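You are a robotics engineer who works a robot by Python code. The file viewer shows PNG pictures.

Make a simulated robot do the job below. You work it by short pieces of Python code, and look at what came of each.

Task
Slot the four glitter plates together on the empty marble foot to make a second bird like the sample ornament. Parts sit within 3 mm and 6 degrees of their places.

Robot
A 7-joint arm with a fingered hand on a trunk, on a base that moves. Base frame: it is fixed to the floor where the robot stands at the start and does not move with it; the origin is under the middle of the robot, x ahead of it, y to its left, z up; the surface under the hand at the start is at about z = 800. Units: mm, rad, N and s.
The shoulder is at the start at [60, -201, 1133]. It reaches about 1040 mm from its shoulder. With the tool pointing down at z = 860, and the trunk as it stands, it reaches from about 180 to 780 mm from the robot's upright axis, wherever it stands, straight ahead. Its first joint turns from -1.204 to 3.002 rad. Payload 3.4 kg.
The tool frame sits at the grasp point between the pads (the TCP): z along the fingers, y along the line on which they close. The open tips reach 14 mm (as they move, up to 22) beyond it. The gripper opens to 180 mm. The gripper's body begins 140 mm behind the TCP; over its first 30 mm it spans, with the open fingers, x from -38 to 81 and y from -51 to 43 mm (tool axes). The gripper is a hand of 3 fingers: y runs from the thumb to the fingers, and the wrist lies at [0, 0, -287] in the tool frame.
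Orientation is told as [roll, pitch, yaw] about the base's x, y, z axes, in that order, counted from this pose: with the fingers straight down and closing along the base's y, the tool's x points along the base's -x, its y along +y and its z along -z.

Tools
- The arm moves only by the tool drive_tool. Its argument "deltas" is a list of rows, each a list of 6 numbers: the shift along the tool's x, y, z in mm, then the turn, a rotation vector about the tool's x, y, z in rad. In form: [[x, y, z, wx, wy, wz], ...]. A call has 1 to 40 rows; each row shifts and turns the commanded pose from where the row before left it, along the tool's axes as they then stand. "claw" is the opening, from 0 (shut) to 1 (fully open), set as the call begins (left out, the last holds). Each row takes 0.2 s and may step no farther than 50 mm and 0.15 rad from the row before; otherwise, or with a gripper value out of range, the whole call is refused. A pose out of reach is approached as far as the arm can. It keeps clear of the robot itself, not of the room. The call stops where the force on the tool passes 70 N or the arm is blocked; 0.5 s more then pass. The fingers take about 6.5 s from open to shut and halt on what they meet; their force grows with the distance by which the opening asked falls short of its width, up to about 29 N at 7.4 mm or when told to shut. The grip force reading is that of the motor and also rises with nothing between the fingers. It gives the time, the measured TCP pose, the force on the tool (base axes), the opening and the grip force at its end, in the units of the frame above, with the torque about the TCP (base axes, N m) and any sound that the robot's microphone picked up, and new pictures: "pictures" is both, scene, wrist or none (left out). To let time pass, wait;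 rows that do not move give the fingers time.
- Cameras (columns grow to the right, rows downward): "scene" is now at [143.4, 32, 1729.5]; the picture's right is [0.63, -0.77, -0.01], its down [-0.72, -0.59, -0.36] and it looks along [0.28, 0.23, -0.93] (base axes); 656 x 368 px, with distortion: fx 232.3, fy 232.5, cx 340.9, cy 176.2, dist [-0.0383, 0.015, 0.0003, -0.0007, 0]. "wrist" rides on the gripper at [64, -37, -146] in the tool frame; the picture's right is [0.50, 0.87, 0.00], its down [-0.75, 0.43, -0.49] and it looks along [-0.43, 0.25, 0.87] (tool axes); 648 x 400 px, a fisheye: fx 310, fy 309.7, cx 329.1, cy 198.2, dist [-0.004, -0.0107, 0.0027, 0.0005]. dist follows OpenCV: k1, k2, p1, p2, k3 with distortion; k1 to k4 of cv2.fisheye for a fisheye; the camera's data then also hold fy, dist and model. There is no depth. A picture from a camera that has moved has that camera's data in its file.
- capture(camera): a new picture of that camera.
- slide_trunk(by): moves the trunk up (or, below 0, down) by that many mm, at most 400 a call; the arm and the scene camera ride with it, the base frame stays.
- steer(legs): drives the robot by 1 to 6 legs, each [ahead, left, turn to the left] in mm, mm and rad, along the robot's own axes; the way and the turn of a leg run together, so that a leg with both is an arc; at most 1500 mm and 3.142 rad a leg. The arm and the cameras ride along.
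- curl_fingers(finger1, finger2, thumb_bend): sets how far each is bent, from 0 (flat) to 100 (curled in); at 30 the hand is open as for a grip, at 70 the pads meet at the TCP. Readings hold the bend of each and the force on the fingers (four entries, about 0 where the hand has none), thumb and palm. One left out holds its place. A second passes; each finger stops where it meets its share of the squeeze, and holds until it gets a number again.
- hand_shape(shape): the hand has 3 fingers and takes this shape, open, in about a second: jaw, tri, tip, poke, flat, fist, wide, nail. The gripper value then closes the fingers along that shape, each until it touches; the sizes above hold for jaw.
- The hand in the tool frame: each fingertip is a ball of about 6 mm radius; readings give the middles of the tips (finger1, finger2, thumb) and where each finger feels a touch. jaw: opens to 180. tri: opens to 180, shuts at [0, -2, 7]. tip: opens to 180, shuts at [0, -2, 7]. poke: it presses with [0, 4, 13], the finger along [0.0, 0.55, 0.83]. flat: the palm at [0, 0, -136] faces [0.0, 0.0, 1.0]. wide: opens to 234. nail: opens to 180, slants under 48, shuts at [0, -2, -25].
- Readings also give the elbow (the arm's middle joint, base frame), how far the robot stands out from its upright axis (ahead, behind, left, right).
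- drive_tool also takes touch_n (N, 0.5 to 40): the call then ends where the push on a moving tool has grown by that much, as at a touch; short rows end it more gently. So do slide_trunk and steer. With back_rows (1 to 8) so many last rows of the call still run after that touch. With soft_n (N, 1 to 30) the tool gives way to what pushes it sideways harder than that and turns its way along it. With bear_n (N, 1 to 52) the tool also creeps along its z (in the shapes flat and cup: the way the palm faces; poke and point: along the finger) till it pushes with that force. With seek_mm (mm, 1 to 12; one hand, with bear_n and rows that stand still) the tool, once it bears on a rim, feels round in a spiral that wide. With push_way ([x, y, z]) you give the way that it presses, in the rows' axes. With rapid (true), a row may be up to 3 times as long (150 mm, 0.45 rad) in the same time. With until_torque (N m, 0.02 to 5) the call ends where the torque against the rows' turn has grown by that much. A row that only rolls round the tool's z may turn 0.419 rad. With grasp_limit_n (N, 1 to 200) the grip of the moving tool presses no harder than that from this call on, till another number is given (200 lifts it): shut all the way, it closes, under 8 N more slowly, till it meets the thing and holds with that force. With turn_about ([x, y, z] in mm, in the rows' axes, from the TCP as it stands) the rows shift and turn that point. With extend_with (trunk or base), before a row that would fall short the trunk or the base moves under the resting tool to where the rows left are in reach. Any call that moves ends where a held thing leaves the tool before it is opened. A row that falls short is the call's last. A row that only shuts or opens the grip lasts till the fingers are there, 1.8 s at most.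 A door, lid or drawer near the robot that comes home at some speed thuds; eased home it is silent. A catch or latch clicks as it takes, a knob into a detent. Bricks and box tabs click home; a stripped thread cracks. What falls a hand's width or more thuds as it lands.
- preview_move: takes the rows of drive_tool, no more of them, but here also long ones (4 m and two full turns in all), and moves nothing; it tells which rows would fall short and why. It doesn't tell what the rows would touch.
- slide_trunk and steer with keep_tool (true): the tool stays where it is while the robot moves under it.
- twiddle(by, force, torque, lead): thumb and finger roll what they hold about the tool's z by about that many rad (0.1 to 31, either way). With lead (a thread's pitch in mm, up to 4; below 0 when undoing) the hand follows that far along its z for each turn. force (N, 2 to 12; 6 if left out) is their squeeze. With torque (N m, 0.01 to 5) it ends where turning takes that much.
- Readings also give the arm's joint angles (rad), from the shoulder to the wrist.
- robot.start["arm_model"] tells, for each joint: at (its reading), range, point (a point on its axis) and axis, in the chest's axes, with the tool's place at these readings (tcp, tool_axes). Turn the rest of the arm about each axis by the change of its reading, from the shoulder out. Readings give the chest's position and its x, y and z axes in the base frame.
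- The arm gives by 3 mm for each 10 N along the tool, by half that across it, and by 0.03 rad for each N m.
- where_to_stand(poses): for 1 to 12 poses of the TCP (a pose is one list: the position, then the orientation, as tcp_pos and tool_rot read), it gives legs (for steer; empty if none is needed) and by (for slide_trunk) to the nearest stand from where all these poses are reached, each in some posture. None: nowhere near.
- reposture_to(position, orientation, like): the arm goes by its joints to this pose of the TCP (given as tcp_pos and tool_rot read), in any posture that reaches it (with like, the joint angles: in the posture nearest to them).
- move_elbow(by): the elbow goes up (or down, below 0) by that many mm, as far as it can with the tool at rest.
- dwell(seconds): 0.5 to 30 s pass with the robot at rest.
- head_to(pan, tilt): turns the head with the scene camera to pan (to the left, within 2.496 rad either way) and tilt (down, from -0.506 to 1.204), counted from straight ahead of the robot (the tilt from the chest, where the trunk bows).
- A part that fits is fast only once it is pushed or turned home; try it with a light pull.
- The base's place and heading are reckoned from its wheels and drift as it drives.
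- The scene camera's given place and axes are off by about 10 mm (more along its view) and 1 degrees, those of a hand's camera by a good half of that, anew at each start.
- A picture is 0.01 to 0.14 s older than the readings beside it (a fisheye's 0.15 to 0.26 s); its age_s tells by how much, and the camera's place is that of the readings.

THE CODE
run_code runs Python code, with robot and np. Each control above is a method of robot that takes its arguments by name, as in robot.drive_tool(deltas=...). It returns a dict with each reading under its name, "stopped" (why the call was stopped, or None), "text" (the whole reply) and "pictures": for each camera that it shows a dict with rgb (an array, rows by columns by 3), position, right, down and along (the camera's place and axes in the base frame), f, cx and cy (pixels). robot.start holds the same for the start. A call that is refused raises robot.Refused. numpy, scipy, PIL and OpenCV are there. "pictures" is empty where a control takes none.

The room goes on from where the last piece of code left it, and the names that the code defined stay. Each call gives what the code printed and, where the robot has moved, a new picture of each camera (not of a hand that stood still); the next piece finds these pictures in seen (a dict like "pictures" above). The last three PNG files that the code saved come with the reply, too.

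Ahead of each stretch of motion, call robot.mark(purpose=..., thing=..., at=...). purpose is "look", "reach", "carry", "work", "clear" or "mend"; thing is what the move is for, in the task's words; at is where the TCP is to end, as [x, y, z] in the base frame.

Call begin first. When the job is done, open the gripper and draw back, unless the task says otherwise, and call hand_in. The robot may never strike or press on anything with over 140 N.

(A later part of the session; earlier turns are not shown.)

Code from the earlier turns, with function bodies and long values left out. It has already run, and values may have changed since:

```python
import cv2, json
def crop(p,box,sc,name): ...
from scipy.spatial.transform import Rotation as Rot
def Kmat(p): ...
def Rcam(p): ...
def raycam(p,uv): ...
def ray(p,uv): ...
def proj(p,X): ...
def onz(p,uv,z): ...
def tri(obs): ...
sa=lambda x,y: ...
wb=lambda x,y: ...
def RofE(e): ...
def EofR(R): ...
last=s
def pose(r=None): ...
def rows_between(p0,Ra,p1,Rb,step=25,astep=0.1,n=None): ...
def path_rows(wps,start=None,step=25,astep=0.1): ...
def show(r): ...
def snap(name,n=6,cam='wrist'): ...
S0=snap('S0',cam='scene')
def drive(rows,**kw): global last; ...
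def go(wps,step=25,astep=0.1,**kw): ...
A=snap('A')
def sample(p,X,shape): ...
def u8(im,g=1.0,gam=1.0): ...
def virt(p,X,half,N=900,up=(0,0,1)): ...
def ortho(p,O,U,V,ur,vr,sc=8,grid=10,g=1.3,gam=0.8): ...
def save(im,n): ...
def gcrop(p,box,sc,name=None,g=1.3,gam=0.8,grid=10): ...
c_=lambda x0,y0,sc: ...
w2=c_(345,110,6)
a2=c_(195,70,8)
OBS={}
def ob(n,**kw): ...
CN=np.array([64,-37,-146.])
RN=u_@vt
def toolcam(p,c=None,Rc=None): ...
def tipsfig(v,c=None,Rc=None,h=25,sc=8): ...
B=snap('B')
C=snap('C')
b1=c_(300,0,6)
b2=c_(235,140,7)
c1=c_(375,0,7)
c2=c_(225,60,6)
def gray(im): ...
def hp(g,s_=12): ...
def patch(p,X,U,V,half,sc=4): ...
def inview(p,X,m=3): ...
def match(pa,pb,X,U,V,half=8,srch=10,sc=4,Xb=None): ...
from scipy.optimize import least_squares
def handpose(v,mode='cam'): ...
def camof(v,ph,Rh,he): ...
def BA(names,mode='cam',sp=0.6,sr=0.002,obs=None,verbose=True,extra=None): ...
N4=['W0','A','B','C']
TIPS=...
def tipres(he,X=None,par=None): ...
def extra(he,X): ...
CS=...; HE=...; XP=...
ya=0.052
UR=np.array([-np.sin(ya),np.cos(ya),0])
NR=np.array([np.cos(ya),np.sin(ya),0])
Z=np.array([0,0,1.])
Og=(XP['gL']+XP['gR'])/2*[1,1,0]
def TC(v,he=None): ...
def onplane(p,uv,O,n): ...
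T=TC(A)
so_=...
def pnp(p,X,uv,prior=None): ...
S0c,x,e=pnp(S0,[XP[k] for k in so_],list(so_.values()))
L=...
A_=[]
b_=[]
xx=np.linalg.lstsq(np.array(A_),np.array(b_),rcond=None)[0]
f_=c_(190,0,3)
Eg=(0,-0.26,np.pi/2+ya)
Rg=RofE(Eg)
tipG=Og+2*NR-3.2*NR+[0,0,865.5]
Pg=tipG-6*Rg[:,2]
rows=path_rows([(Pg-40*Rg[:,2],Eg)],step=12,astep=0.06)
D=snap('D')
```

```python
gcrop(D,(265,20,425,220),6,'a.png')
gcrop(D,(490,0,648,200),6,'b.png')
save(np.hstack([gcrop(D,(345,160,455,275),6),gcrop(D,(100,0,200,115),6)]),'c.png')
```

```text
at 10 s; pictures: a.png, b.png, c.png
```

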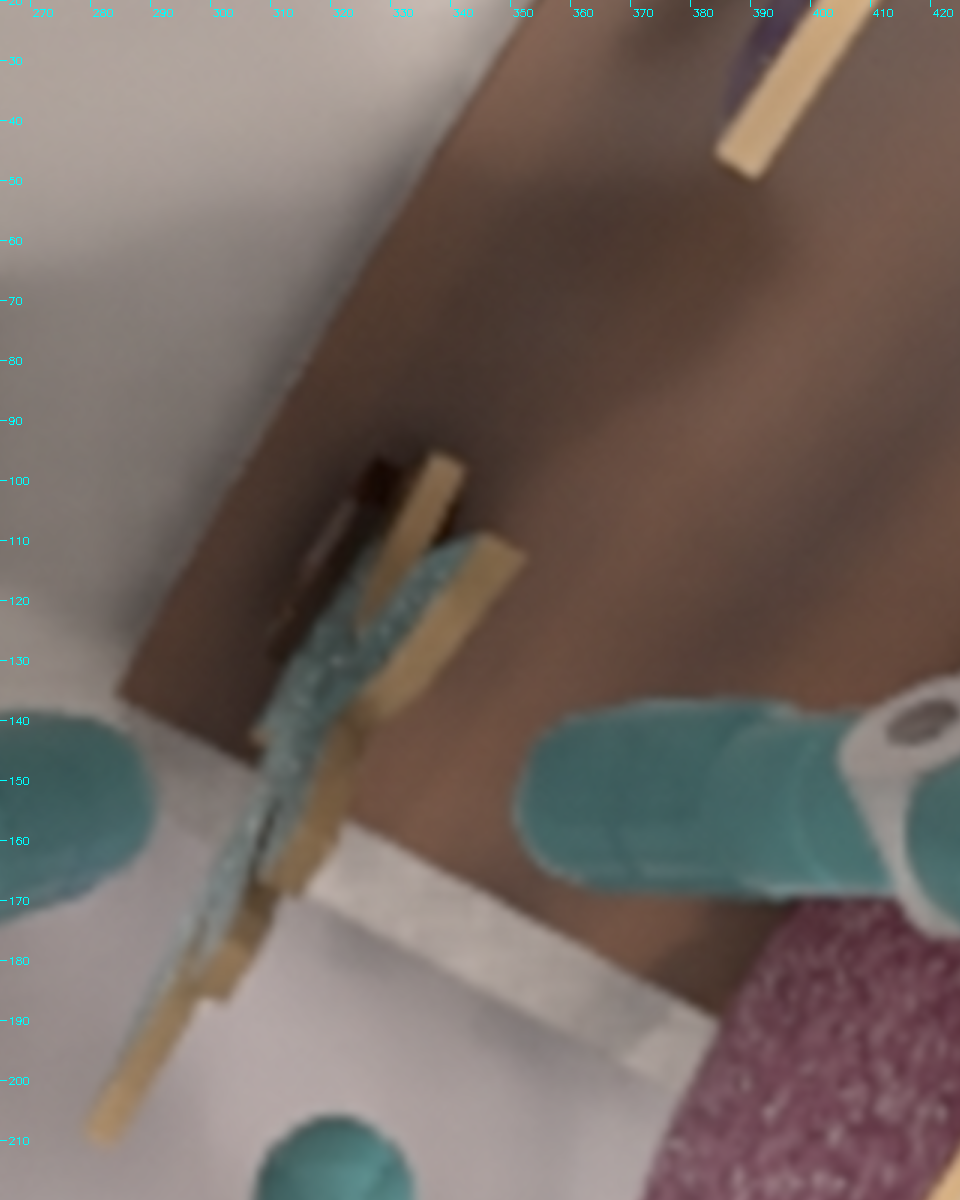

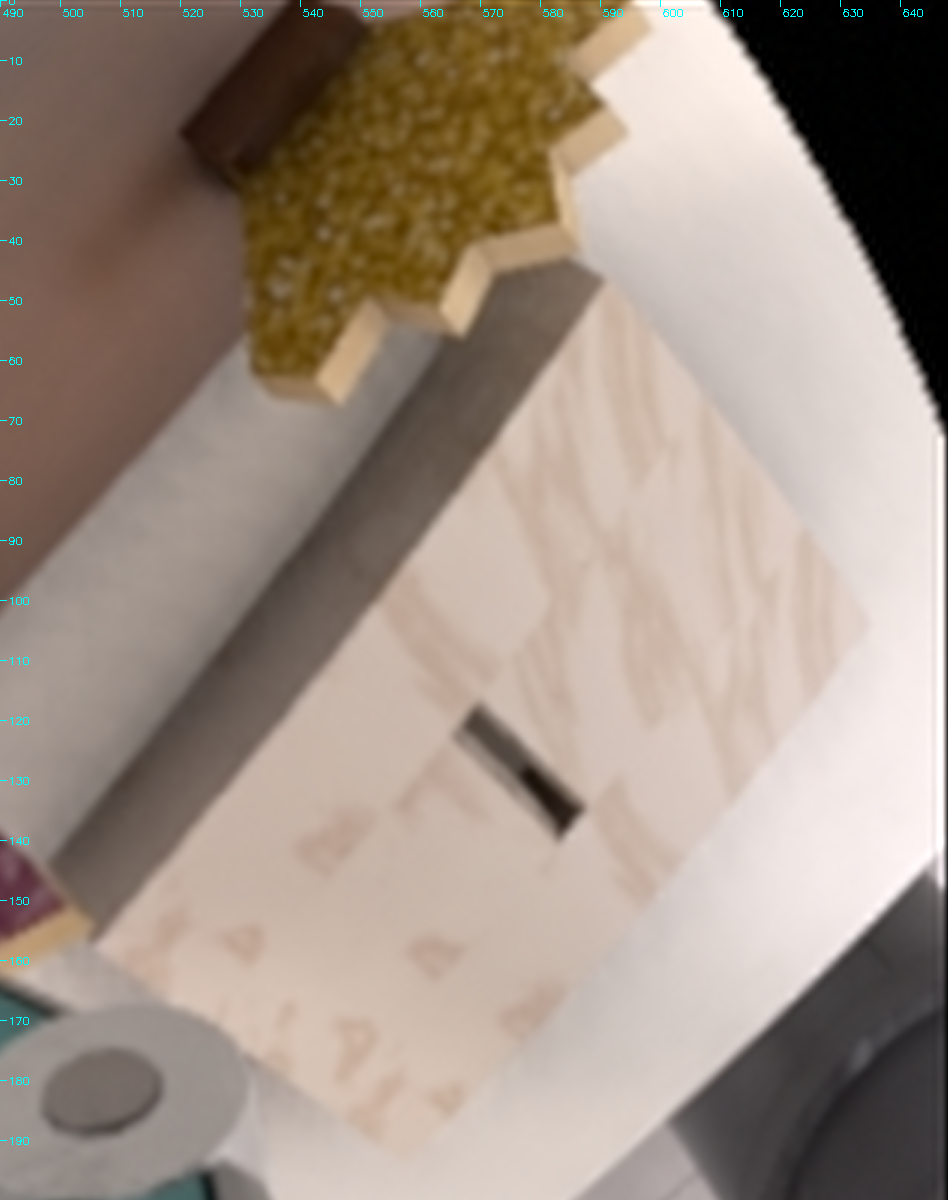

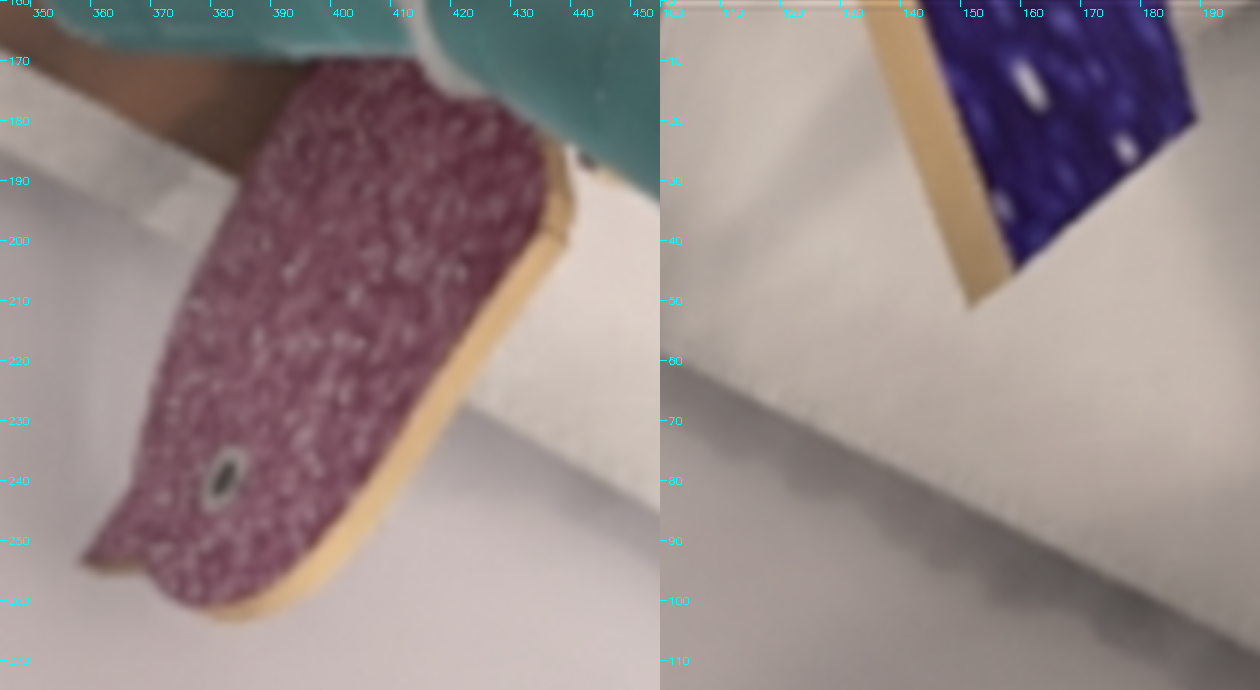

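```python
d1=c_(265,20,6);d2=c_(490,0,6);d3=c_(345,160,6);d4=c_(100-110,0,6)
ob('bL',D=d1(756,181));ob('gR',D=d1(528,556));ob('gL',D=d1(115,1150))
ob('bL2',C=c2(209,124),D=d1(714,154)); ob('gL2',C=c2(91,1060),D=d1(84,1134)); ob('gR2',B=b2(66,610),D=d1(485,530))
ob('slotNR',D=d2(585,809));ob('slotFR',D=d2(477,703));ob('footFR',D=d2(605,280));ob('footFL',D=d2(93,946));ob('footNL',D=d2(409,1164))
ob('slotNL',B=b1(626,167),D=d2(560,841)); ob('slotFL',B=b1(434,281),D=d2(452,736))
ob('footNR',C=c1(1038,172),D=d2(873,624),W0=w2(655,92))
ob('yTop',D=d2(582,249));ob('yL',D=d2(338,407))
ob('sWL',D=d4(1015,273));ob('sW2',D=d4(1200,122))
OBS['yTop']['A']=a2(592,458); OBS['yL']['A']=a2(874,490)
CS['D']=camof(D,*handpose(D,'avg'),HE)
def footmatch(k,ref='C',thr=0.85,srch=8,ids=None,verbose=True):
    for n in [n for n in OBS if n[:2]=='ft']:
        if ids is not None and int(n[2:]) not in ids: continue
        X=onz(CS[ref],[OBS[n][ref]],XP[n][2])[0]
        uv,sc_,d=match(CS[ref],CS[k],X,(1,0,0),(0,1,0),half=7,srch=srch)
        if verbose: print(n,round(sc_,2),d,end=' | ')
        if sc_>thr: OBS[n][k]=uv
    print()
footmatch('D')
TIPS.append((24.2,7.5,(350.3,154),(320.8,205.7),(291,153.5)))
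N5=N4+['D']
for m in('tcp','cam','avg'):
    HE,CS,XP=BA(N5,m,extra=extra,verbose=(m=='avg'),sp=0.8,sr=0.003)
print(CS['D']['ph'],EofR(CS['D']['Rh']))
```

```text
ft0 0.92 [ 1.198 -0.975] | ft1 0.99 [ 1.233 -1.138] | ft2 0.99 [ 1.136 -1.269] | ft3 0.99 [ 1.163 -1.217] | ft4 0.85 [ 1.373 -1.231] | ft5 0.89 [ 0.635 -1.503] | ft6 0.97 [ 1.169 -1.238] | ft8 0.99 [ 1.683 -1.264] | ft9 0.98 [ 1.458 -1.294] | ft10 0.99 [ 1.817 -1.231] | 
tcp cost 54.8 he [-2.398  5.015  7.839] [-6.689 -1.626 -6.493] sd [0.553 0.434 1.599] [2.246 2.22  1.683]
   W0 [ 0.218 -0.081 -0.321] [-1.006 -1.321  2.912]
   A [-0.859  1.525  0.4  ] [-0.851 -2.639  2.04 ]
   B [ 1.086 -0.832 -0.279] [1.242 1.636 0.888]
   C [ 0.148 -1.657  0.629] [-0.739  0.178 -3.881]
   D [-0.533  1.03  -0.395] [-2.179  0.303 -3.14 ]
cam cost 55.1 he [-2.369  4.804  8.16 ] [-7.879 -2.106 -7.204] sd [0.552 0.433 1.505] [2.246 2.233 1.677]
   W0 [-0.081 -0.136 -0.046] [-0.393 -0.361  1.097]
   A [-0.005  2.168  0.651] [-1.581 -2.644  1.809]
   B [ 0.024 -0.777  0.027] [2.977 2.122 3.758]
   C [ 1.122 -0.547  0.147] [-0.051 -2.007 -4.619]
   D [-1.015  0.065 -0.819] [-2.763  0.171 -1.44 ]
avg cost 53.6 he [-2.38   4.907  7.997] [-7.268 -1.847 -6.855] sd [0.551 0.432 1.53 ] [2.237 2.222 1.676]
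   W0 [ 0.061 -0.1   -0.184] [-0.693 -0.826  1.981]
   A [-0.435  1.844  0.527] [-1.202 -2.632  1.912]
   B [ 0.535 -0.799 -0.129] [2.083 1.851 2.28 ]
   C [ 0.609 -1.099  0.385] [-0.429 -0.905 -4.279]
   D [-0.803  0.541 -0.601] [-2.463  0.256 -2.316]
footNL [428.6 137.2 823.5] {'W0': 0.7, 'A': 0.3, 'B': 0.0, 'C': 0.5, 'D': 0.3}
footFL [507.8 151.2 822.3] {'W0': 0.3, 'A': 0.5, 'B': 0.4, 'D': 0.5}
footFR [527.7  32.3 822.4] {'W0': 0.2, 'A': 0.2, 'D': 0.3}
rackNL [542.8 251.5 808.2] {'W0': 0.1, 'A': 0.2, 'B': 0.3}
rackNR [555.3  12.  804.7] {'W0': 0.7, 'A': 0.5}
beak [559.6 282.8 867. ] {'W0': 0.6, 'A': 0.2, 'B': 0.4}
eye [560.  246.7 876.7] {'W0': 0.3, 'A': 0.1, 'B': 0.1}
ptail [566.3 134.4 892.3] {'W0': 0.8, 'A': 0.8, 'B': 1.0}
gL [640.4 260.  883.6] {'W0': 0.9, 'A': 0.2, 'B': 0.2, 'C': 0.2, 'D': 0.6}
gR [644.8 172.3 883.3] {'W0': 0.4, 'A': 0.5, 'B': 0.4, 'D': 0.3}
bL [646.5 136.5 866.6] {'W0': 0.5, 'A': 0.0, 'B': 0.6, 'C': 0.3, 'D': 0.4}
bR [653.5   0.1 866.2] {'W0': 0.2, 'A': 0.1, 'B': 0.1}
yTop [570.9  52.1 875.4] {'W0': 0.9, 'A': 0.5, 'B': 1.1, 'D': 0.2}
yL [569.   81.2 861.3] {'W0': 0.9, 'A': 0.5, 'B': 0.9, 'C': 0.6, 'D': 0.3}
sF1 [722.6 109.  823.1] {'W0': 0.4, 'A': 0.3, 'B': 0.2, 'C': 0.3}
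sF1b [722.9 108.8 802.3] {'W0': 0.2, 'A': 0.2, 'B': 0.2, 'C': 0.1}
sF2 [787.7  62.3 823.4] {'W0': 0.3, 'A': 0.3}
sF2b [787.3  62.4 802.5] {'W0': 0.2, 'A': 0.2}
sWL [724.9 158.7 942.9] {'W0': 0.5, 'A': 0.3, 'B': 0.0, 'C': 0.2, 'D': 0.2}
sWR [834.1  79.1 943.9] {'W0': 0.0, 'A': 0.0}
sG1 [766.9 143.7 828.6] {'W0': 0.2, 'A': 0.1}
sLeaf [753.1 156.8 882.8] {'W0': 0.0, 'A': 0.0}
slotNR [463.7  78.8 822.7] {'A': 0.1, 'B': 0.3, 'C': 0.1, 'D': 0.3}
slotFR [493.9  84.1 822.8] {'A': 0.2, 'B': 0.4, 'C': 0.2, 'D': 0.3}
sF3 [792.5 206.  823.6] {'A': 0.3, 'B': 0.8, 'C': 0.4}
sEye [814.  171.2 919.5] {'A': 0.2, 'B': 0.3, 'C': 0.1}
sBeak [832.5 198.5 913.9] {'A': 0.2, 'B': 0.1, 'C': 0.0}
sW2 [726.6 155.3 921.6] {'A': 0.3, 'B': 0.6, 'C': 0.1, 'W0': 0.4, 'D': 0.1}
ft0 [491.  133.6 823.1] {'A': 0.1, 'W0': 0.2, 'B': 0.1, 'C': 0.2, 'D': 0.1}
ft1 [493.5 114.1 823. ] {'A': 0.3, 'W0': 0.2, 'B': 0.1, 'C': 0.1, 'D': 0.1}
ft2 [461.3 132.3 823.1] {'A': 0.1, 'W0': 0.1, 'B': 0.2, 'C': 0.0, 'D': 0.1}
ft3 [463.6 112.6 823. ] {'A': 0.0, 'W0': 0.1, 'B': 0.1, 'C': 0.1, 'D': 0.1}
ft4 [440.  105.4 823.1] {'A': 0.1, 'B': 0.1, 'C': 0.1}
ft5 [438.7 124.1 823.2] {'A': 0.0, 'W0': 0.1, 'B': 0.1, 'C': 0.1, 'D': 0.3}
ft6 [506.5  84.4 823. ] {'A': 0.1, 'W0': 0.1, 'B': 0.1, 'C': 0.1, 'D': 0.1}
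ft8 [497.7  64.5 823. ] {'A': 0.1, 'W0': 0.1, 'B': 0.1, 'C': 0.0, 'D': 0.1}
ft9 [475.9  59.4 823.1] {'A': 0.0, 'W0': 0.2, 'C': 0.1, 'D': 0.0}
ft10 [502.9  44.8 823. ] {'A': 0.1, 'W0': 0.0, 'C': 0.1, 'D': 0.1}
bL2 [651.  136.5 868.6] {'C': 0.1, 'D': 0.1}
gL2 [644.6 259.5 884.6] {'C': 0.0, 'D': 0.0}
gR2 [649.  172.8 882.7] {'B': 0.6, 'D': 0.3}
slotNL [462.5  85.4 822.8] {'B': 0.1, 'D': 0.1}
slotFL [492.7  90.6 823.1] {'B': 0.3, 'D': 0.3}
footNR [448.1  18.6 822.5] {'C': 0.4, 'D': 0.4, 'W0': 0.2}
[642.494 200.767 910.353] [-0.002 -0.254  1.619]
at 10 s; pictures: none, as the robot has not moved
```

```python
Gc=np.mean([XP[k] for k in('gL','gR','gL2','gR2')],0); print(Gc)
tipG=Gc-3.2*NR+[0,0,-18.5]; Pg=tipG-6*Rg[:,2]; print(Pg)
rows=rows_between(CS['D']['ph'],CS['D']['Rh'],Pg,Rg,step=7)
drive(rows,touch_n=6)
E=snap('E'); CS['E']=camof(E,*handpose(E,'avg'),HE); print(CS['E']['ph'])
def mirror(h): return np.array([(u,z) for u,z in h]+[(-u,z) for u,z in h[::-1] if u!=0],float)
# outlines, z from the plate's lowest edge
GREEN=mirror([(15,0),(15,16),(24,16),(24,19),(11.5,32),(10,49),(30,57),(43.7,76),(26,73),(12,65),(12,82),(3.7,82),(2.2,79),(2.2,64)])
def platepts(out,O,R,t=4):
    # R columns: u, normal, up
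    return [O+out[:,:1]*R[:,0]+out[:,1:]*R[:,2]+sg*t/2*R[:,1] for sg in(-1,1)]
def draw(im,p,box,sc,P,col=(255,0,0),closed=True):
    P=np.array(P); Q=np.vstack([P,P[:1]]) if closed else P
    dense=np.vstack([np.linspace(a,b,6) for a,b in zip(Q[:-1],Q[1:])])
    cv2.polylines(im,[((proj(p,dense)-box[:2])*sc*16).astype(np.int32)],False,col,1,cv2.LINE_AA,4)
def overlay(p,box,sc,items,name=None,**kw):
    im=gcrop(p,box,sc,**kw)
    for out,O,R in items:
        fs=platepts(out,O,R); near=int((p['position']-O)@R[:,1]>0)
        draw(im,p,np.array(box),sc,fs[near],(255,0,0)); draw(im,p,np.array(box),sc,fs[1-near],(0,120,255))
    if name: save(im,name)
    return im
RR=np.array([UR,-NR,Z]).T
overlay(CS['E'],(270,90,400,250),7,[(GREEN,Gc-76*Z,RR)],'a.png')
gcrop(E,(270,90,400,250),7,'b.png')
```

```text
[644.706 216.167 883.566]
[641.591 214.461 870.864]
stopped None; t 12.1; tcp_pos [641.9, 217.2, 870.9]; tool_rot [-0.002, -0.256, 1.622]; force [-0.5, -0.1, 0.7]; torque [-0.03, 0.02, 0.0]; grip_width 35.4; finger_force 0.1; finger forces [0.0, 0.0, 0.0, 0.0, 0.0, 0.1]; fingertips [[21.6, 12.1, 7.1], [-21.3, 11.3, 7.1], [0.1, -24.3, 8.3]]; joint angles [1.899, -0.066, -1.981, 0.88, -0.963, 1.196, 0.761]; elbow [436.8, -146.6, 1197.1]; chest position [46.2, -1.4, 1135.3]; 
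[641.48  217.045 871.22 ]
at 12 s; pictures: scene, wrist, a.png, b.png
```

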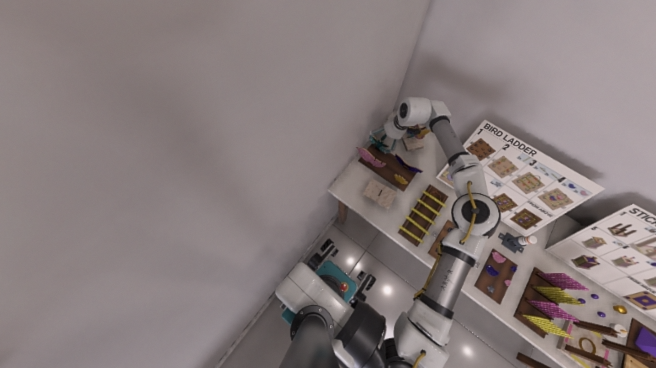

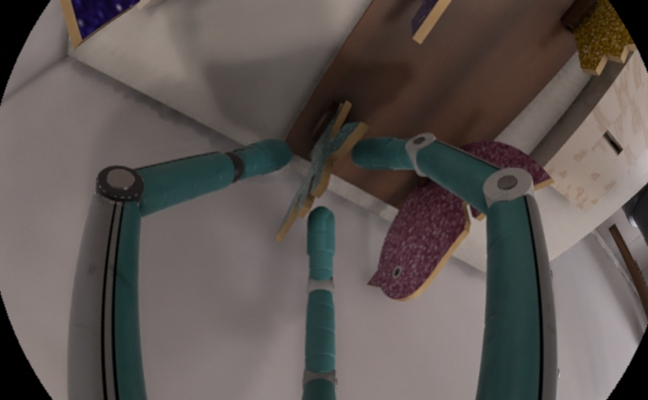

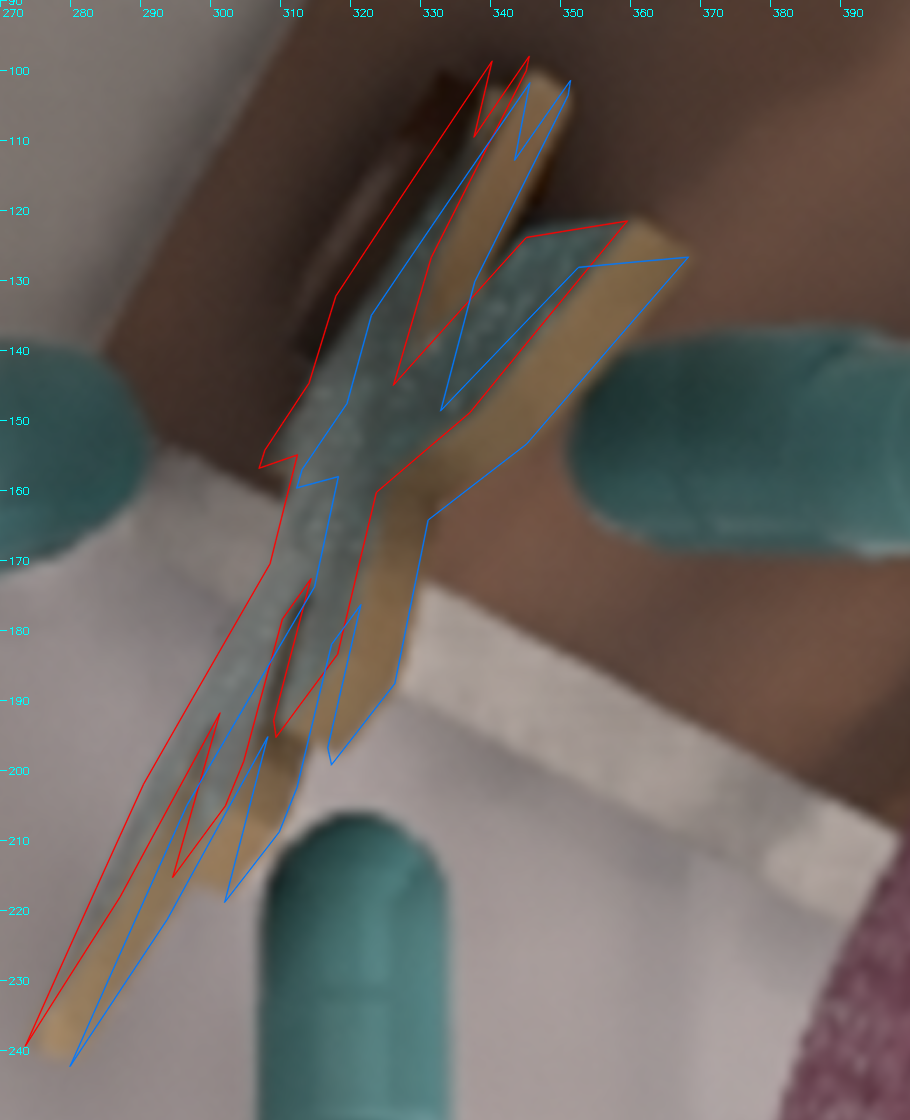

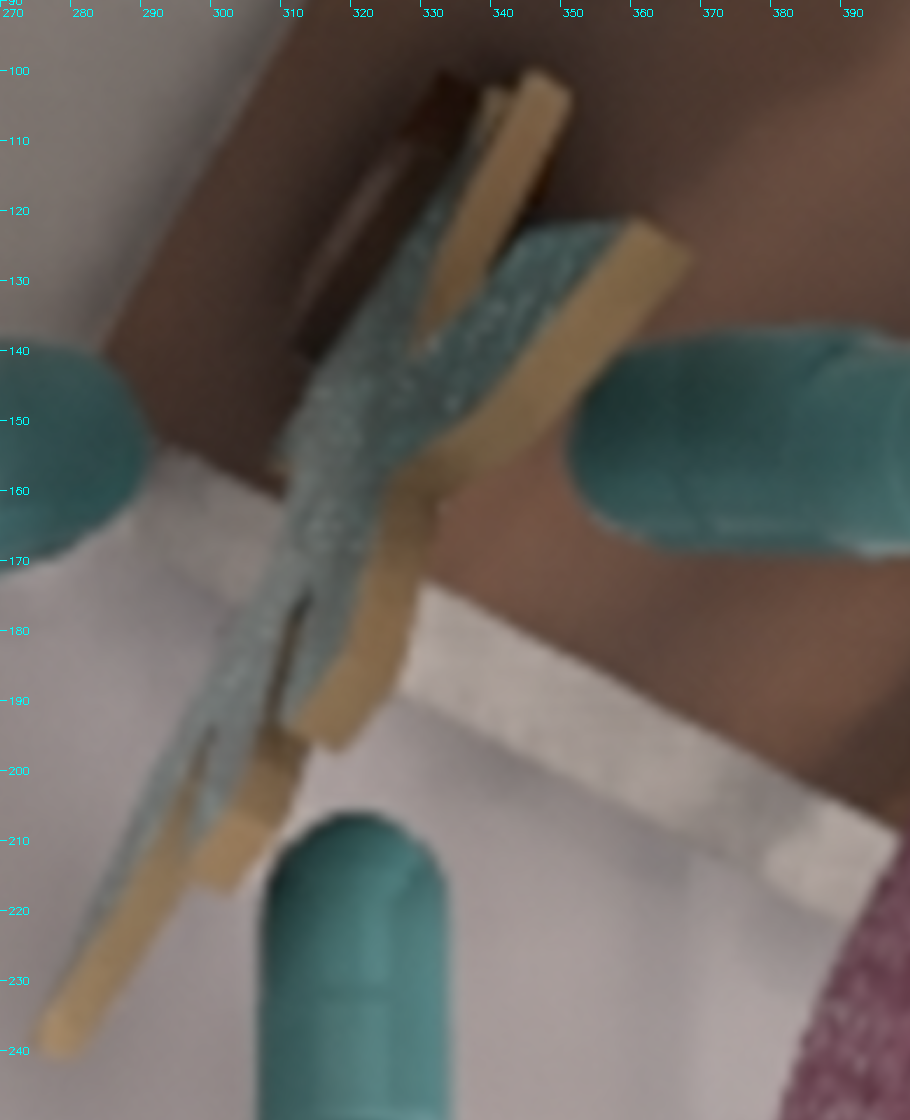

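```python
drive([[0,0,0,0,0,0]],claw=0.0)
print(last['text'])
F=snap('F'); CS['F']=camof(F,*handpose(F,'avg'),HE); print(CS['F']['ph'])
save(np.hstack([overlay(CS['F'],(270,90,380,250),6,[(GREEN,Gc-76*Z,RR)]),gcrop(F,(270,90,380,250),6)]),'a.png')
```

```text
stopped None; t 14.1; tcp_pos [642.0, 218.6, 871.5]; tool_rot [0.003, -0.264, 1.628]; force [0.1, -0.4, -0.1]; torque [0.01, 0.01, -0.01]; grip_width 4.9; finger_force 29.0; finger forces [0.0, 0.1, 0.0, 0.0, 29.9, 0.0]; fingertips [[3.3, 4.6, 5.4], [-2.4, 4.9, 5.3], [-0.6, -5.8, 6.3]]; joint angles [1.894, -0.065, -1.977, 0.873, -0.958, 1.199, 0.747]; elbow [439.6, -146.3, 1190.6]; chest position [46.3, -1.5, 1135.4]; 
t: 14.1
tcp_pos: [642.0, 218.6, 871.5]
tool_rot: [0.003, -0.264, 1.628]
force: [0.1, -0.4, -0.1]
mean force: [0.26, 0.08, -0.3]
torque: [0.01, 0.01, -0.01]
grip_width: 4.9
finger_force: 29.0
shape: jaw
bend: [71.0, 71.0, 69.0]
finger forces: [0.0, 0.1, 0.0, 0.0, 29.9, 0.0]
fingertips: [[3.3, 4.6, 5.4], [-2.4, 4.9, 5.3], [-0.6, -5.8, 6.3]]
touch: [-, -, [-1.3, -2.7, 6.2]]
joint angles: [1.894, -0.065, -1.977, 0.873, -0.958, 1.199, 0.747]
elbow: [439.6, -146.3, 1190.6]
joints allow a turn about the tool's z of: [2.443, -3.665]
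trunk travel left (down, up): [-241.0, 301.0]
robot x, y, heading: [-1.9, 2.2, 0.002]
stands out: [751.0, 255.0, 255.0, 266.0]
chest position: [46.3, -1.5, 1135.4]
chest axes: [[0.9903, 0.0002, -0.139], [0.0, 1.0, 0.0013], [0.139, -0.0013, 0.9903]]
head pan, tilt: [0.686, 1.201]
[641.406 217.515 871.351]
at 14 s; pictures: scene, wrist, a.png
```

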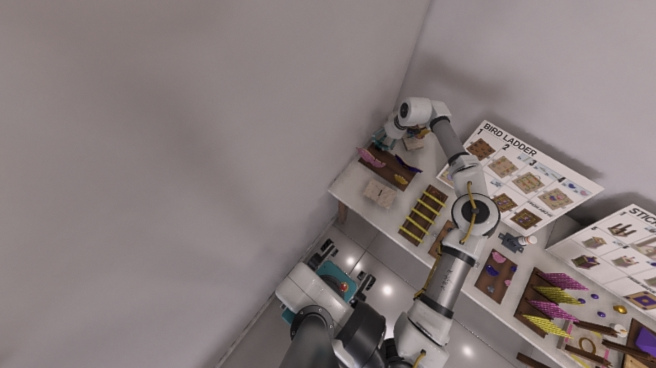

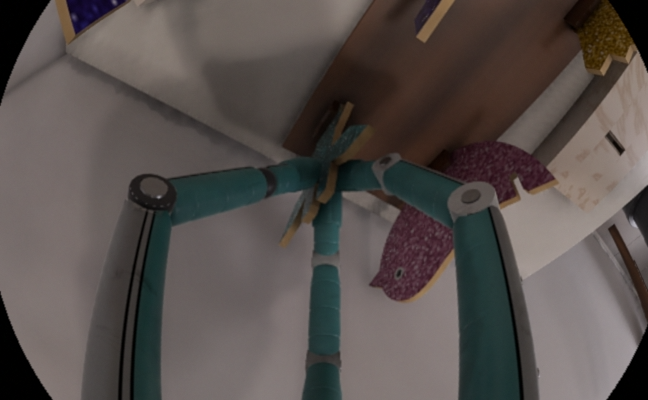

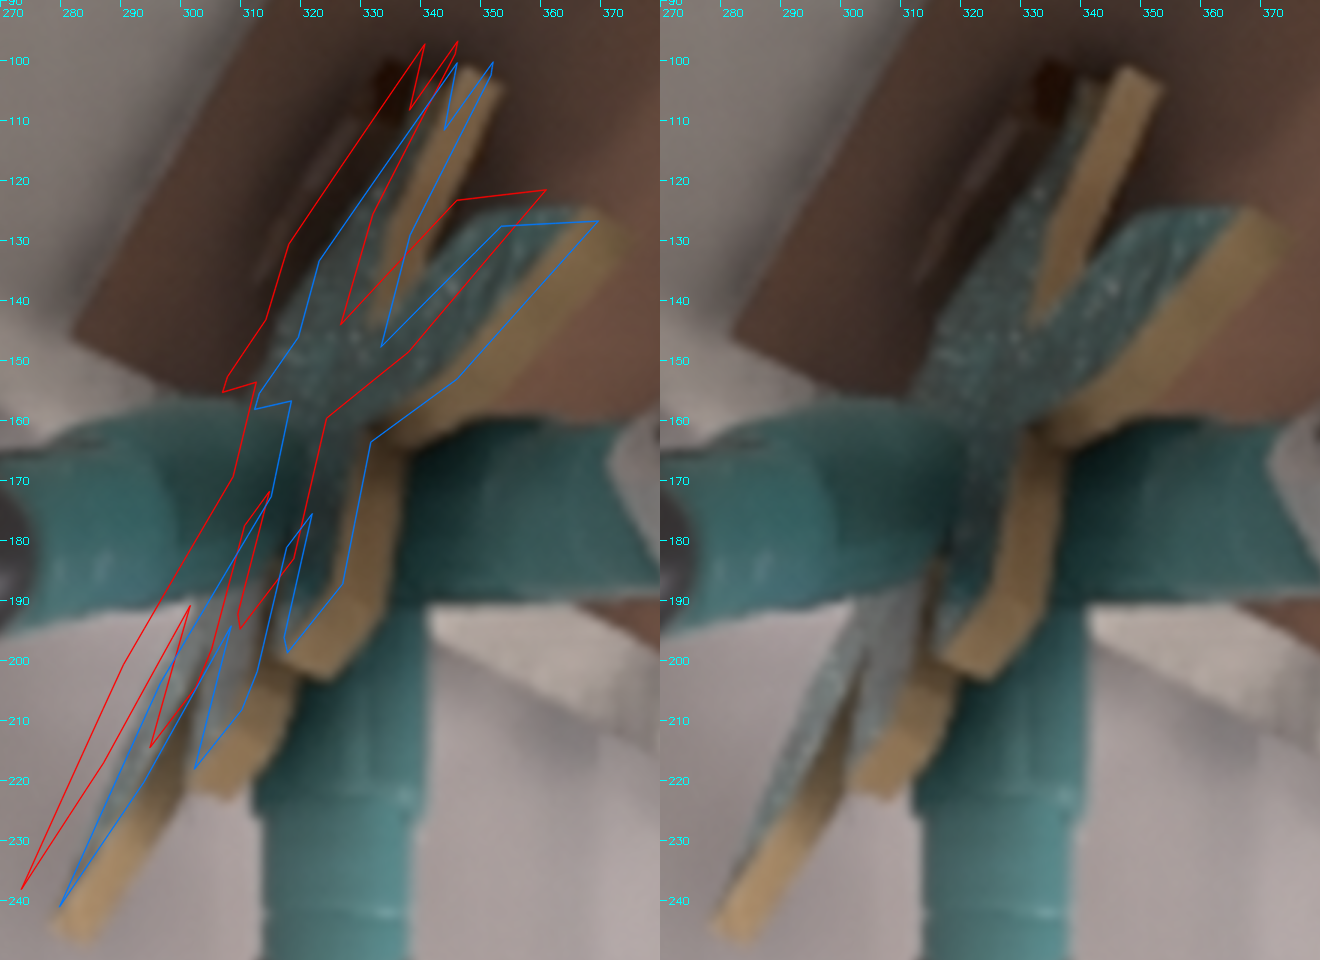

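```python
def rel(ds,R=None):
    R=pose()[1] if R is None else R
    return [[float(v) for v in R.T@np.array(d,float)]+[0.,0.,0.] for d in ds]
robot.mark(purpose='carry',thing='green glitter plate (stem)',at=[479,85,871])
drive(rel([(0,0,z) for z in (3,5,7,9,12,16,20,20,14,6)]))
print(last['text'])
G=snap('G'); CS['G']=camof(G,*handpose(G,'avg'),HE); print(CS['G']['ph'])
gcrop(G,(260,80,400,260),7,'a.png')
```

```text
stopped None; t 16.6; tcp_pos [641.4, 216.4, 983.5]; tool_rot [0.003, -0.266, 1.628]; force [-0.6, 0.7, 0.4]; torque [-0.03, 0.01, 0.01]; grip_width 4.0; finger_force 29.0; finger forces [41.6, 0.1, 0.1, 0.0, 30.2, 0.0]; fingertips [[10.2, -0.4, 7.1], [7.9, 4.0, 2.4], [1.3, -4.3, 6.0]]; joint angles [2.042, -0.073, -1.932, 0.815, -0.871, 1.356, 0.737]; elbow [425.4, -139.1, 1248.7]; chest position [46.1, -1.4, 1135.1]; 
t: 16.6
tcp_pos: [641.4, 216.4, 983.5]
tool_rot: [0.003, -0.266, 1.628]
force: [-0.6, 0.7, 0.4]
torque: [-0.03, 0.01, 0.01]
grip_width: 4.0
finger_force: 29.0
shape: jaw
bend: [69.0, 73.0, 69.0]
finger forces: [41.6, 0.1, 0.1, 0.0, 30.2, 0.0]
fingertips: [[10.2, -0.4, 7.1], [7.9, 4.0, 2.4], [1.3, -4.3, 6.0]]
touch: [[8.0, -0.2, 6.0], -, [2.2, -3.4, 4.8]]
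joint angles: [2.042, -0.073, -1.932, 0.815, -0.871, 1.356, 0.737]
elbow: [425.4, -139.1, 1248.7]
joints allow a turn about the tool's z of: [2.443, -3.665]
trunk travel left (down, up): [-241.0, 301.0]
robot x, y, heading: [-1.9, 2.2, 0.002]
stands out: [746.0, 255.0, 249.0, 265.0]
chest position: [46.1, -1.4, 1135.1]
chest axes: [[0.9903, 0.0002, -0.1391], [0.0, 1.0, 0.0013], [0.1391, -0.0012, 0.9903]]
head pan, tilt: [0.686, 1.201]
[640.53  215.655 983.482]
at 17 s; pictures: scene, wrist, a.png
```

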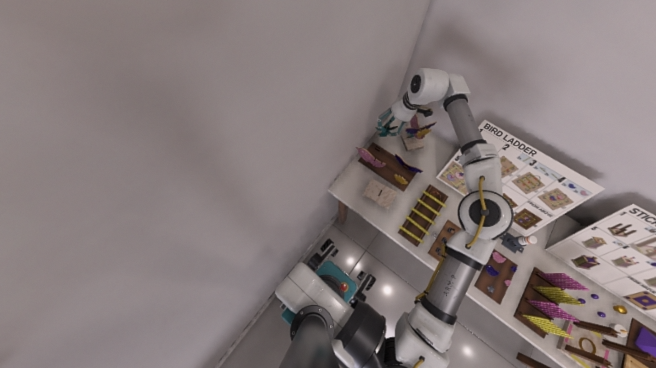

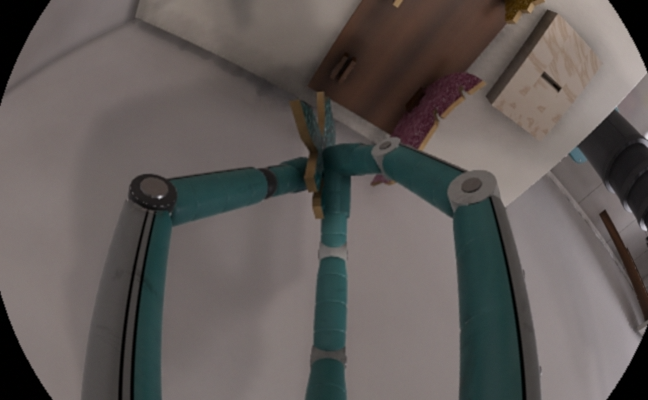

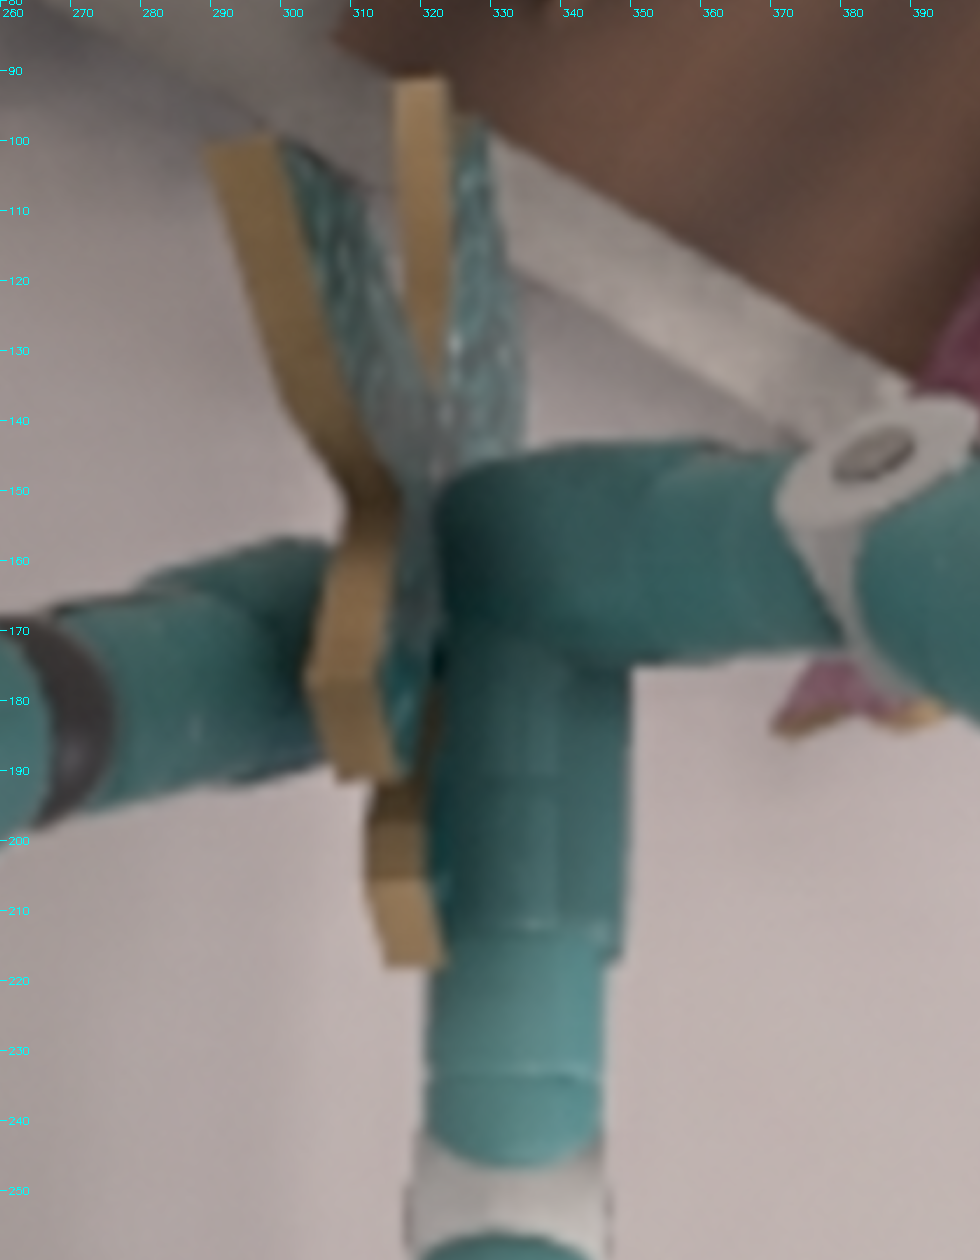

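```python
from scipy import ndimage as ndi
def sdf_of(out,res=4):
    lo=out.min(0)-6; sz=((out.max(0)+6-lo)*res).astype(int)+1
    m=np.zeros((sz[1],sz[0]),np.uint8); cv2.fillPoly(m,[np.round((out-lo)*res*16).astype(np.int32)],1,8,4)
    d=(ndi.distance_transform_edt(m)-ndi.distance_transform_edt(1-m))/res
    return lambda q: ndi.map_coordinates(d,[(q[...,1]-lo[1])*res,(q[...,0]-lo[0])*res],order=1,cval=-6)
def occluded(P,cam,out,O,R,t=4,margin=0.35,sdf=None):
    sdf=sdf or sdf_of(out); q=(P-O)@R; c=(cam-O)@R; d=c-q
    with np.errstate(all='ignore'):
        s0=(-t/2-q[:,1])/d[:,1]; s1=(t/2-q[:,1])/d[:,1]
    a=np.clip(np.minimum(s0,s1),0,1); b=np.clip(np.maximum(s0,s1),0,1)
    ss=a[:,None]+(b-a)[:,None]*np.linspace(0.02,1,25)[None]
    Q=q[:,None,:]+ss[...,None]*d[:,None,:]
    return (sdf(Q[...,[0,2]]).max(1)>margin)&((b-a)*np.linalg.norm(d,axis=1)>0.05)
def edge_samples(p,out,O,R,t=4,spacing=2.0,skip=()):
    # returns rows (i,j,frac,side_i,side_j)
    n=len(out); fs=platepts(out,O,R,t); S=[]
    area=np.sum(out[:,0]*np.roll(out[:,1],-1)-np.roll(out[:,0],-1)*out[:,1]); sg=np.sign(area)
    c=(p['position']-O)@R; near=int(c[1]>0)
    e=np.roll(out,-1,0)-out; nrm=sg*np.c_[e[:,1],-e[:,0]]; nrm/=np.linalg.norm(nrm,axis=1)[:,None]
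    facing=np.sum(nrm*(c[[0,2]]-out),1)>0
    uv=[proj(p,f_) for f_ in fs]
    for i in range(n):
        j=(i+1)%n
        if i in skip: continue
        tv=uv[near][j]-uv[near][i]; L=np.linalg.norm(tv); w=uv[1-near][i]-uv[near][i]; wid=abs(tv[0]*w[1]-tv[1]*w[0])/max(L,1e-6)
        if facing[i] and 0.7<wid<2.2: continue
        for sd in ([near,1-near] if facing[i] and wid>=2.2 else [near]):
            m=int((L-3)/spacing)+1
            if L>=3.5:
                for k in range(m): S.append((i,j,(1.5+(k+.5)*(L-3)/m)/L,sd,sd))
        conv=sg*(e[i-1][0]*e[i][1]-e[i-1][1]*e[i][0])>0
        if conv and facing[i]!=facing[i-1] and np.linalg.norm(w)>4:
            for fr in (0.35,0.5,0.65): S.append((i,i,fr,0,1))
    return np.array(S)
def samp3d(S,out,O,R,t=4):
    fs=np.array(platepts(out,O,R,t)); i,j,si,sj=[S[:,k].astype(int) for k in(0,1,3,4)]
    a,b=fs[si,i],fs[sj,j]; return a+(b-a)*S[:,2:3],(b-a)/np.linalg.norm(b-a,axis=1)[:,None]
def feat(p):
    v=p['f32']; key=id(v)
    if key not in feat.c:
        r,g,b=[v[...,k] for k in range(3)]; feat.c[key]=np.dstack([.3*r+.59*g+.11*b,1.0*(r-g),0.8*(g-b)]).astype(np.float32)
    return feat.c[key]
feat.c={}
def find_edges(p,P,Tn,rng=2.5,thr=3.0):
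    uv=proj(p,P); tv=proj(p,P+0.2*Tn)-uv; tv/=np.linalg.norm(tv,axis=1)[:,None]; nv=np.c_[-tv[:,1],tv[:,0]]
    ss=np.arange(-rng-1,rng+1.01,.25); tt=np.array([-1,0,1.])
    Q=(uv[:,None,None]+ss[None,:,None,None]*nv[:,None,None]+tt[None,None,:,None]*tv[:,None,None]).astype(np.float32)
    pr=cv2.remap(feat(p),Q[...,0].reshape(len(P),-1),Q[...,1].reshape(len(P),-1),cv2.INTER_CUBIC).reshape(len(P),len(ss),3,3).mean(2)
    g=np.linalg.norm(ndi.gaussian_filter1d(pr,2.0,axis=1,order=1,mode='nearest'),axis=2)*4
    lm=(g[:,1:-1]>=g[:,:-2])&(g[:,1:-1]>g[:,2:])&(np.abs(ss[1:-1])<=rng)
    sc_=np.where(lm,g[:,1:-1]*np.exp(-.5*(ss[1:-1]/(rng*.7))**2),0); k=sc_.argmax(1)+1; I=np.arange(len(P))
    a,b,c=g[I,k-1],g[I,k],g[I,k+1]; off=ss[k]+.25*.5*(a-c)/np.minimum(a-2*b+c,-1e-9)
    ok=(sc_.max(1)>0)&(b>thr)&(uv[:,0]>4)&(uv[:,0]<643)&(uv[:,1]>4)&(uv[:,1]<395)
    return uv+off[:,None]*nv,nv,ok,np.clip(b/12,.3,1)
def masked(uv,polys,m=2):
    r=np.zeros(len(uv),bool)
    for pl in polys or []:
        pl=np.array(pl,np.float32); r|=np.array([cv2.pointPolygonTest(pl,(float(a),float(b)),True)>-m for a,b in uv])
    return r
def collect(p,out,O,R,rng,masks=None,others=(),keep=None,t=4):
    S=edge_samples(p,out,O,R,t); P,Tn=samp3d(S,out,O,R,t)
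    vis=~occluded(P,p['position'],out,O,R,t)&~masked(proj(p,P),masks)
    for o in others: vis&=~occluded(P,p['position'],*o,t=6,margin=-1.2)
    if keep: vis&=keep((P-O)@R)
    S,P,Tn=S[vis],P[vis],Tn[vis]
    if len(S)==0: return S,np.zeros((0,2)),np.zeros((0,2)),np.zeros(0)
    e,nv,ok,w=find_edges(p,P,Tn,rng); return S[ok],e[ok],nv[ok],w[ok]
def fitpose(views,out,O,R,rngs=(3,2,1.5,1.5),piv=(0,0,0),prior=None,t=4,quiet=False,**kw):
    # views: list of (cam,masks)
    piv=np.array(piv,float); O0,R0_=O.copy(),R.copy(); x=np.zeros(6); pr=np.array(prior or [20]*3+[1]*3,float)
    def mk(x):
        Rn=R0_@Rot.from_rotvec(x[3:]).as_matrix(); return O0+R0_@piv+R0_@x[:3]-Rn@piv,Rn
    for rng in rngs:
        dat=[collect(p,out,*mk(x),rng,m,t=t,**kw) for p,m in views]
        def f(x):
            On,Rn=mk(x); return np.concatenate([np.sum((proj(p,samp3d(S,out,On,Rn,t)[0])-e)*nv,1)*w/.4 for (p,m),(S,e,nv,w) in zip(views,dat) if len(S)]+[x/pr])
        so=least_squares(f,x,loss='soft_l1',x_scale=[1,1,1,.01,.01,.01]); x=so.x
    sd=np.sqrt(np.diag(np.linalg.inv(so.jac.T@so.jac)))
    if not quiet: print('n',[len(d[0]) for d in dat],'rms px',round(float(np.sqrt(np.mean(so.fun**2))*.4),2),'dx',x,'sd',sd)
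    fitpose.dat=dat
    return mk(x)
def fitshape(views,half,O,R,sym=True,rngs=(2.5,2,1.5,1.5),sdv=1.0,freecam=None,**kw):
    half=np.array(half,float); nh=half.size; x=np.zeros(7+nh+6*len(views)); zero=half[:,0]==0
    fc=np.array([[.15]*3+[.0003]*3 if not(freecam and i in freecam) else [1]*3+[.003]*3 for i in range(len(views))]).ravel()
    def mk(x):
        h=half+x[7:7+nh].reshape(-1,2)
        if sym: h[zero,0]=0
        cs=[]
        for i,(p,m) in enumerate(views):
            y=x[7+nh+6*i:13+nh+6*i]; q=dict(p); q['position']=p['position']+y[:3]; q['right'],q['down'],q['along']=(Rot.from_rotvec(y[3:]).as_matrix()@Rcam(p)).T; cs.append(q)
        return (mirror(h) if sym else h),O+R@x[:3],R@Rot.from_rotvec(x[3:6]).as_matrix(),4+x[6],cs,h
    for rng in rngs:
        out,On,Rn,t,cs,h=mk(x); dat=[collect(c,out,On,Rn,rng,m,t=t,**kw) for c,(p,m) in zip(cs,views)]
        def f(x):
            out,On,Rn,t,cs,h=mk(x)
            return np.concatenate([np.sum((proj(p,samp3d(S,out,On,Rn,t)[0])-e)*nv,1)*w/.4 for p,(S,e,nv,w) in zip(cs,dat) if len(S)]+[x[:7]/[3 if sym else .05,3,.05,.05,.03 if sym else .0005,.05,.3],x[7:7+nh]/sdv,x[7+nh:]/fc])
        so=least_squares(f,x,loss='soft_l1',x_scale='jac'); x=so.x
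    out,On,Rn,t,cs,h=mk(x); print('n',[len(d[0]) for d in dat],'rms',np.sqrt(np.mean(so.fun**2))*.4,'pose',x[:6],'t',t); print(h.round(1).tolist()); fitshape.dat=dat
    return out,On,Rn,cs,h
gh=[(13,0),(15,3),(15,16),(23.5,16),(11.5,31),(10,49),(30,57),(43.7,76),(26,73),(12,65),(12,82),(3.7,82),(2.2,79),(2.2,64)]
vs=[(CS['A'],None),(CS['B'],None),(CS['C'],[[(225,130),(276,130),(276,158),(225,171)]]),(CS['D'],None),(CS['E'],None)]
GREEN,OgR,RgR,cs_,gh=fitshape(vs,gh,Gc-76*Z,RR,freecam=[4],keep=lambda q:(q[:,2]>19)|((np.abs(q[:,0])>21)&(q[:,2]>15)))
def autobox(p,items,m=8):
    uv=np.vstack([proj(p,np.vstack(platepts(*it))) for it in items]); lo=np.floor(uv.min(0)-m).astype(int); hi=np.ceil(uv.max(0)+m).astype(int)
    return (int(max(lo[0],0)),int(max(lo[1],0)),int(min(hi[0],648)),int(min(hi[1],400)))
def hcat(ims):
    H=max(i.shape[0] for i in ims); return np.hstack([np.pad(i,((0,H-i.shape[0]),(0,4),(0,0))) for i in ims])
it=[(GREEN,OgR,RgR)]
save(hcat([overlay(cs_[i],autobox(cs_[i],it),sc,it) for i,sc in((0,8),(1,8))]),'a.png')
save(hcat([overlay(cs_[i],autobox(cs_[i],it),sc,it) for i,sc in((3,7),(4,6))]),'b.png')
```

```text
n [68, 150, 109, 225, 292] rms 0.27865857991497367 pose [ 0.485 -0.193 -0.004 -0.    -0.003 -0.003] t 4.163421290521307
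[[13.0, 0.0], [15.0, 3.0], [14.9, 19.0], [24.1, 18.6], [12.0, 30.8], [10.6, 48.0], [30.3, 56.4], [44.0, 76.1], [25.9, 72.9], [12.5, 63.4], [12.0, 82.1], [3.9, 81.8], [2.4, 78.7], [2.4, 62.9]]
at 17 s; pictures: a.png, b.png
```

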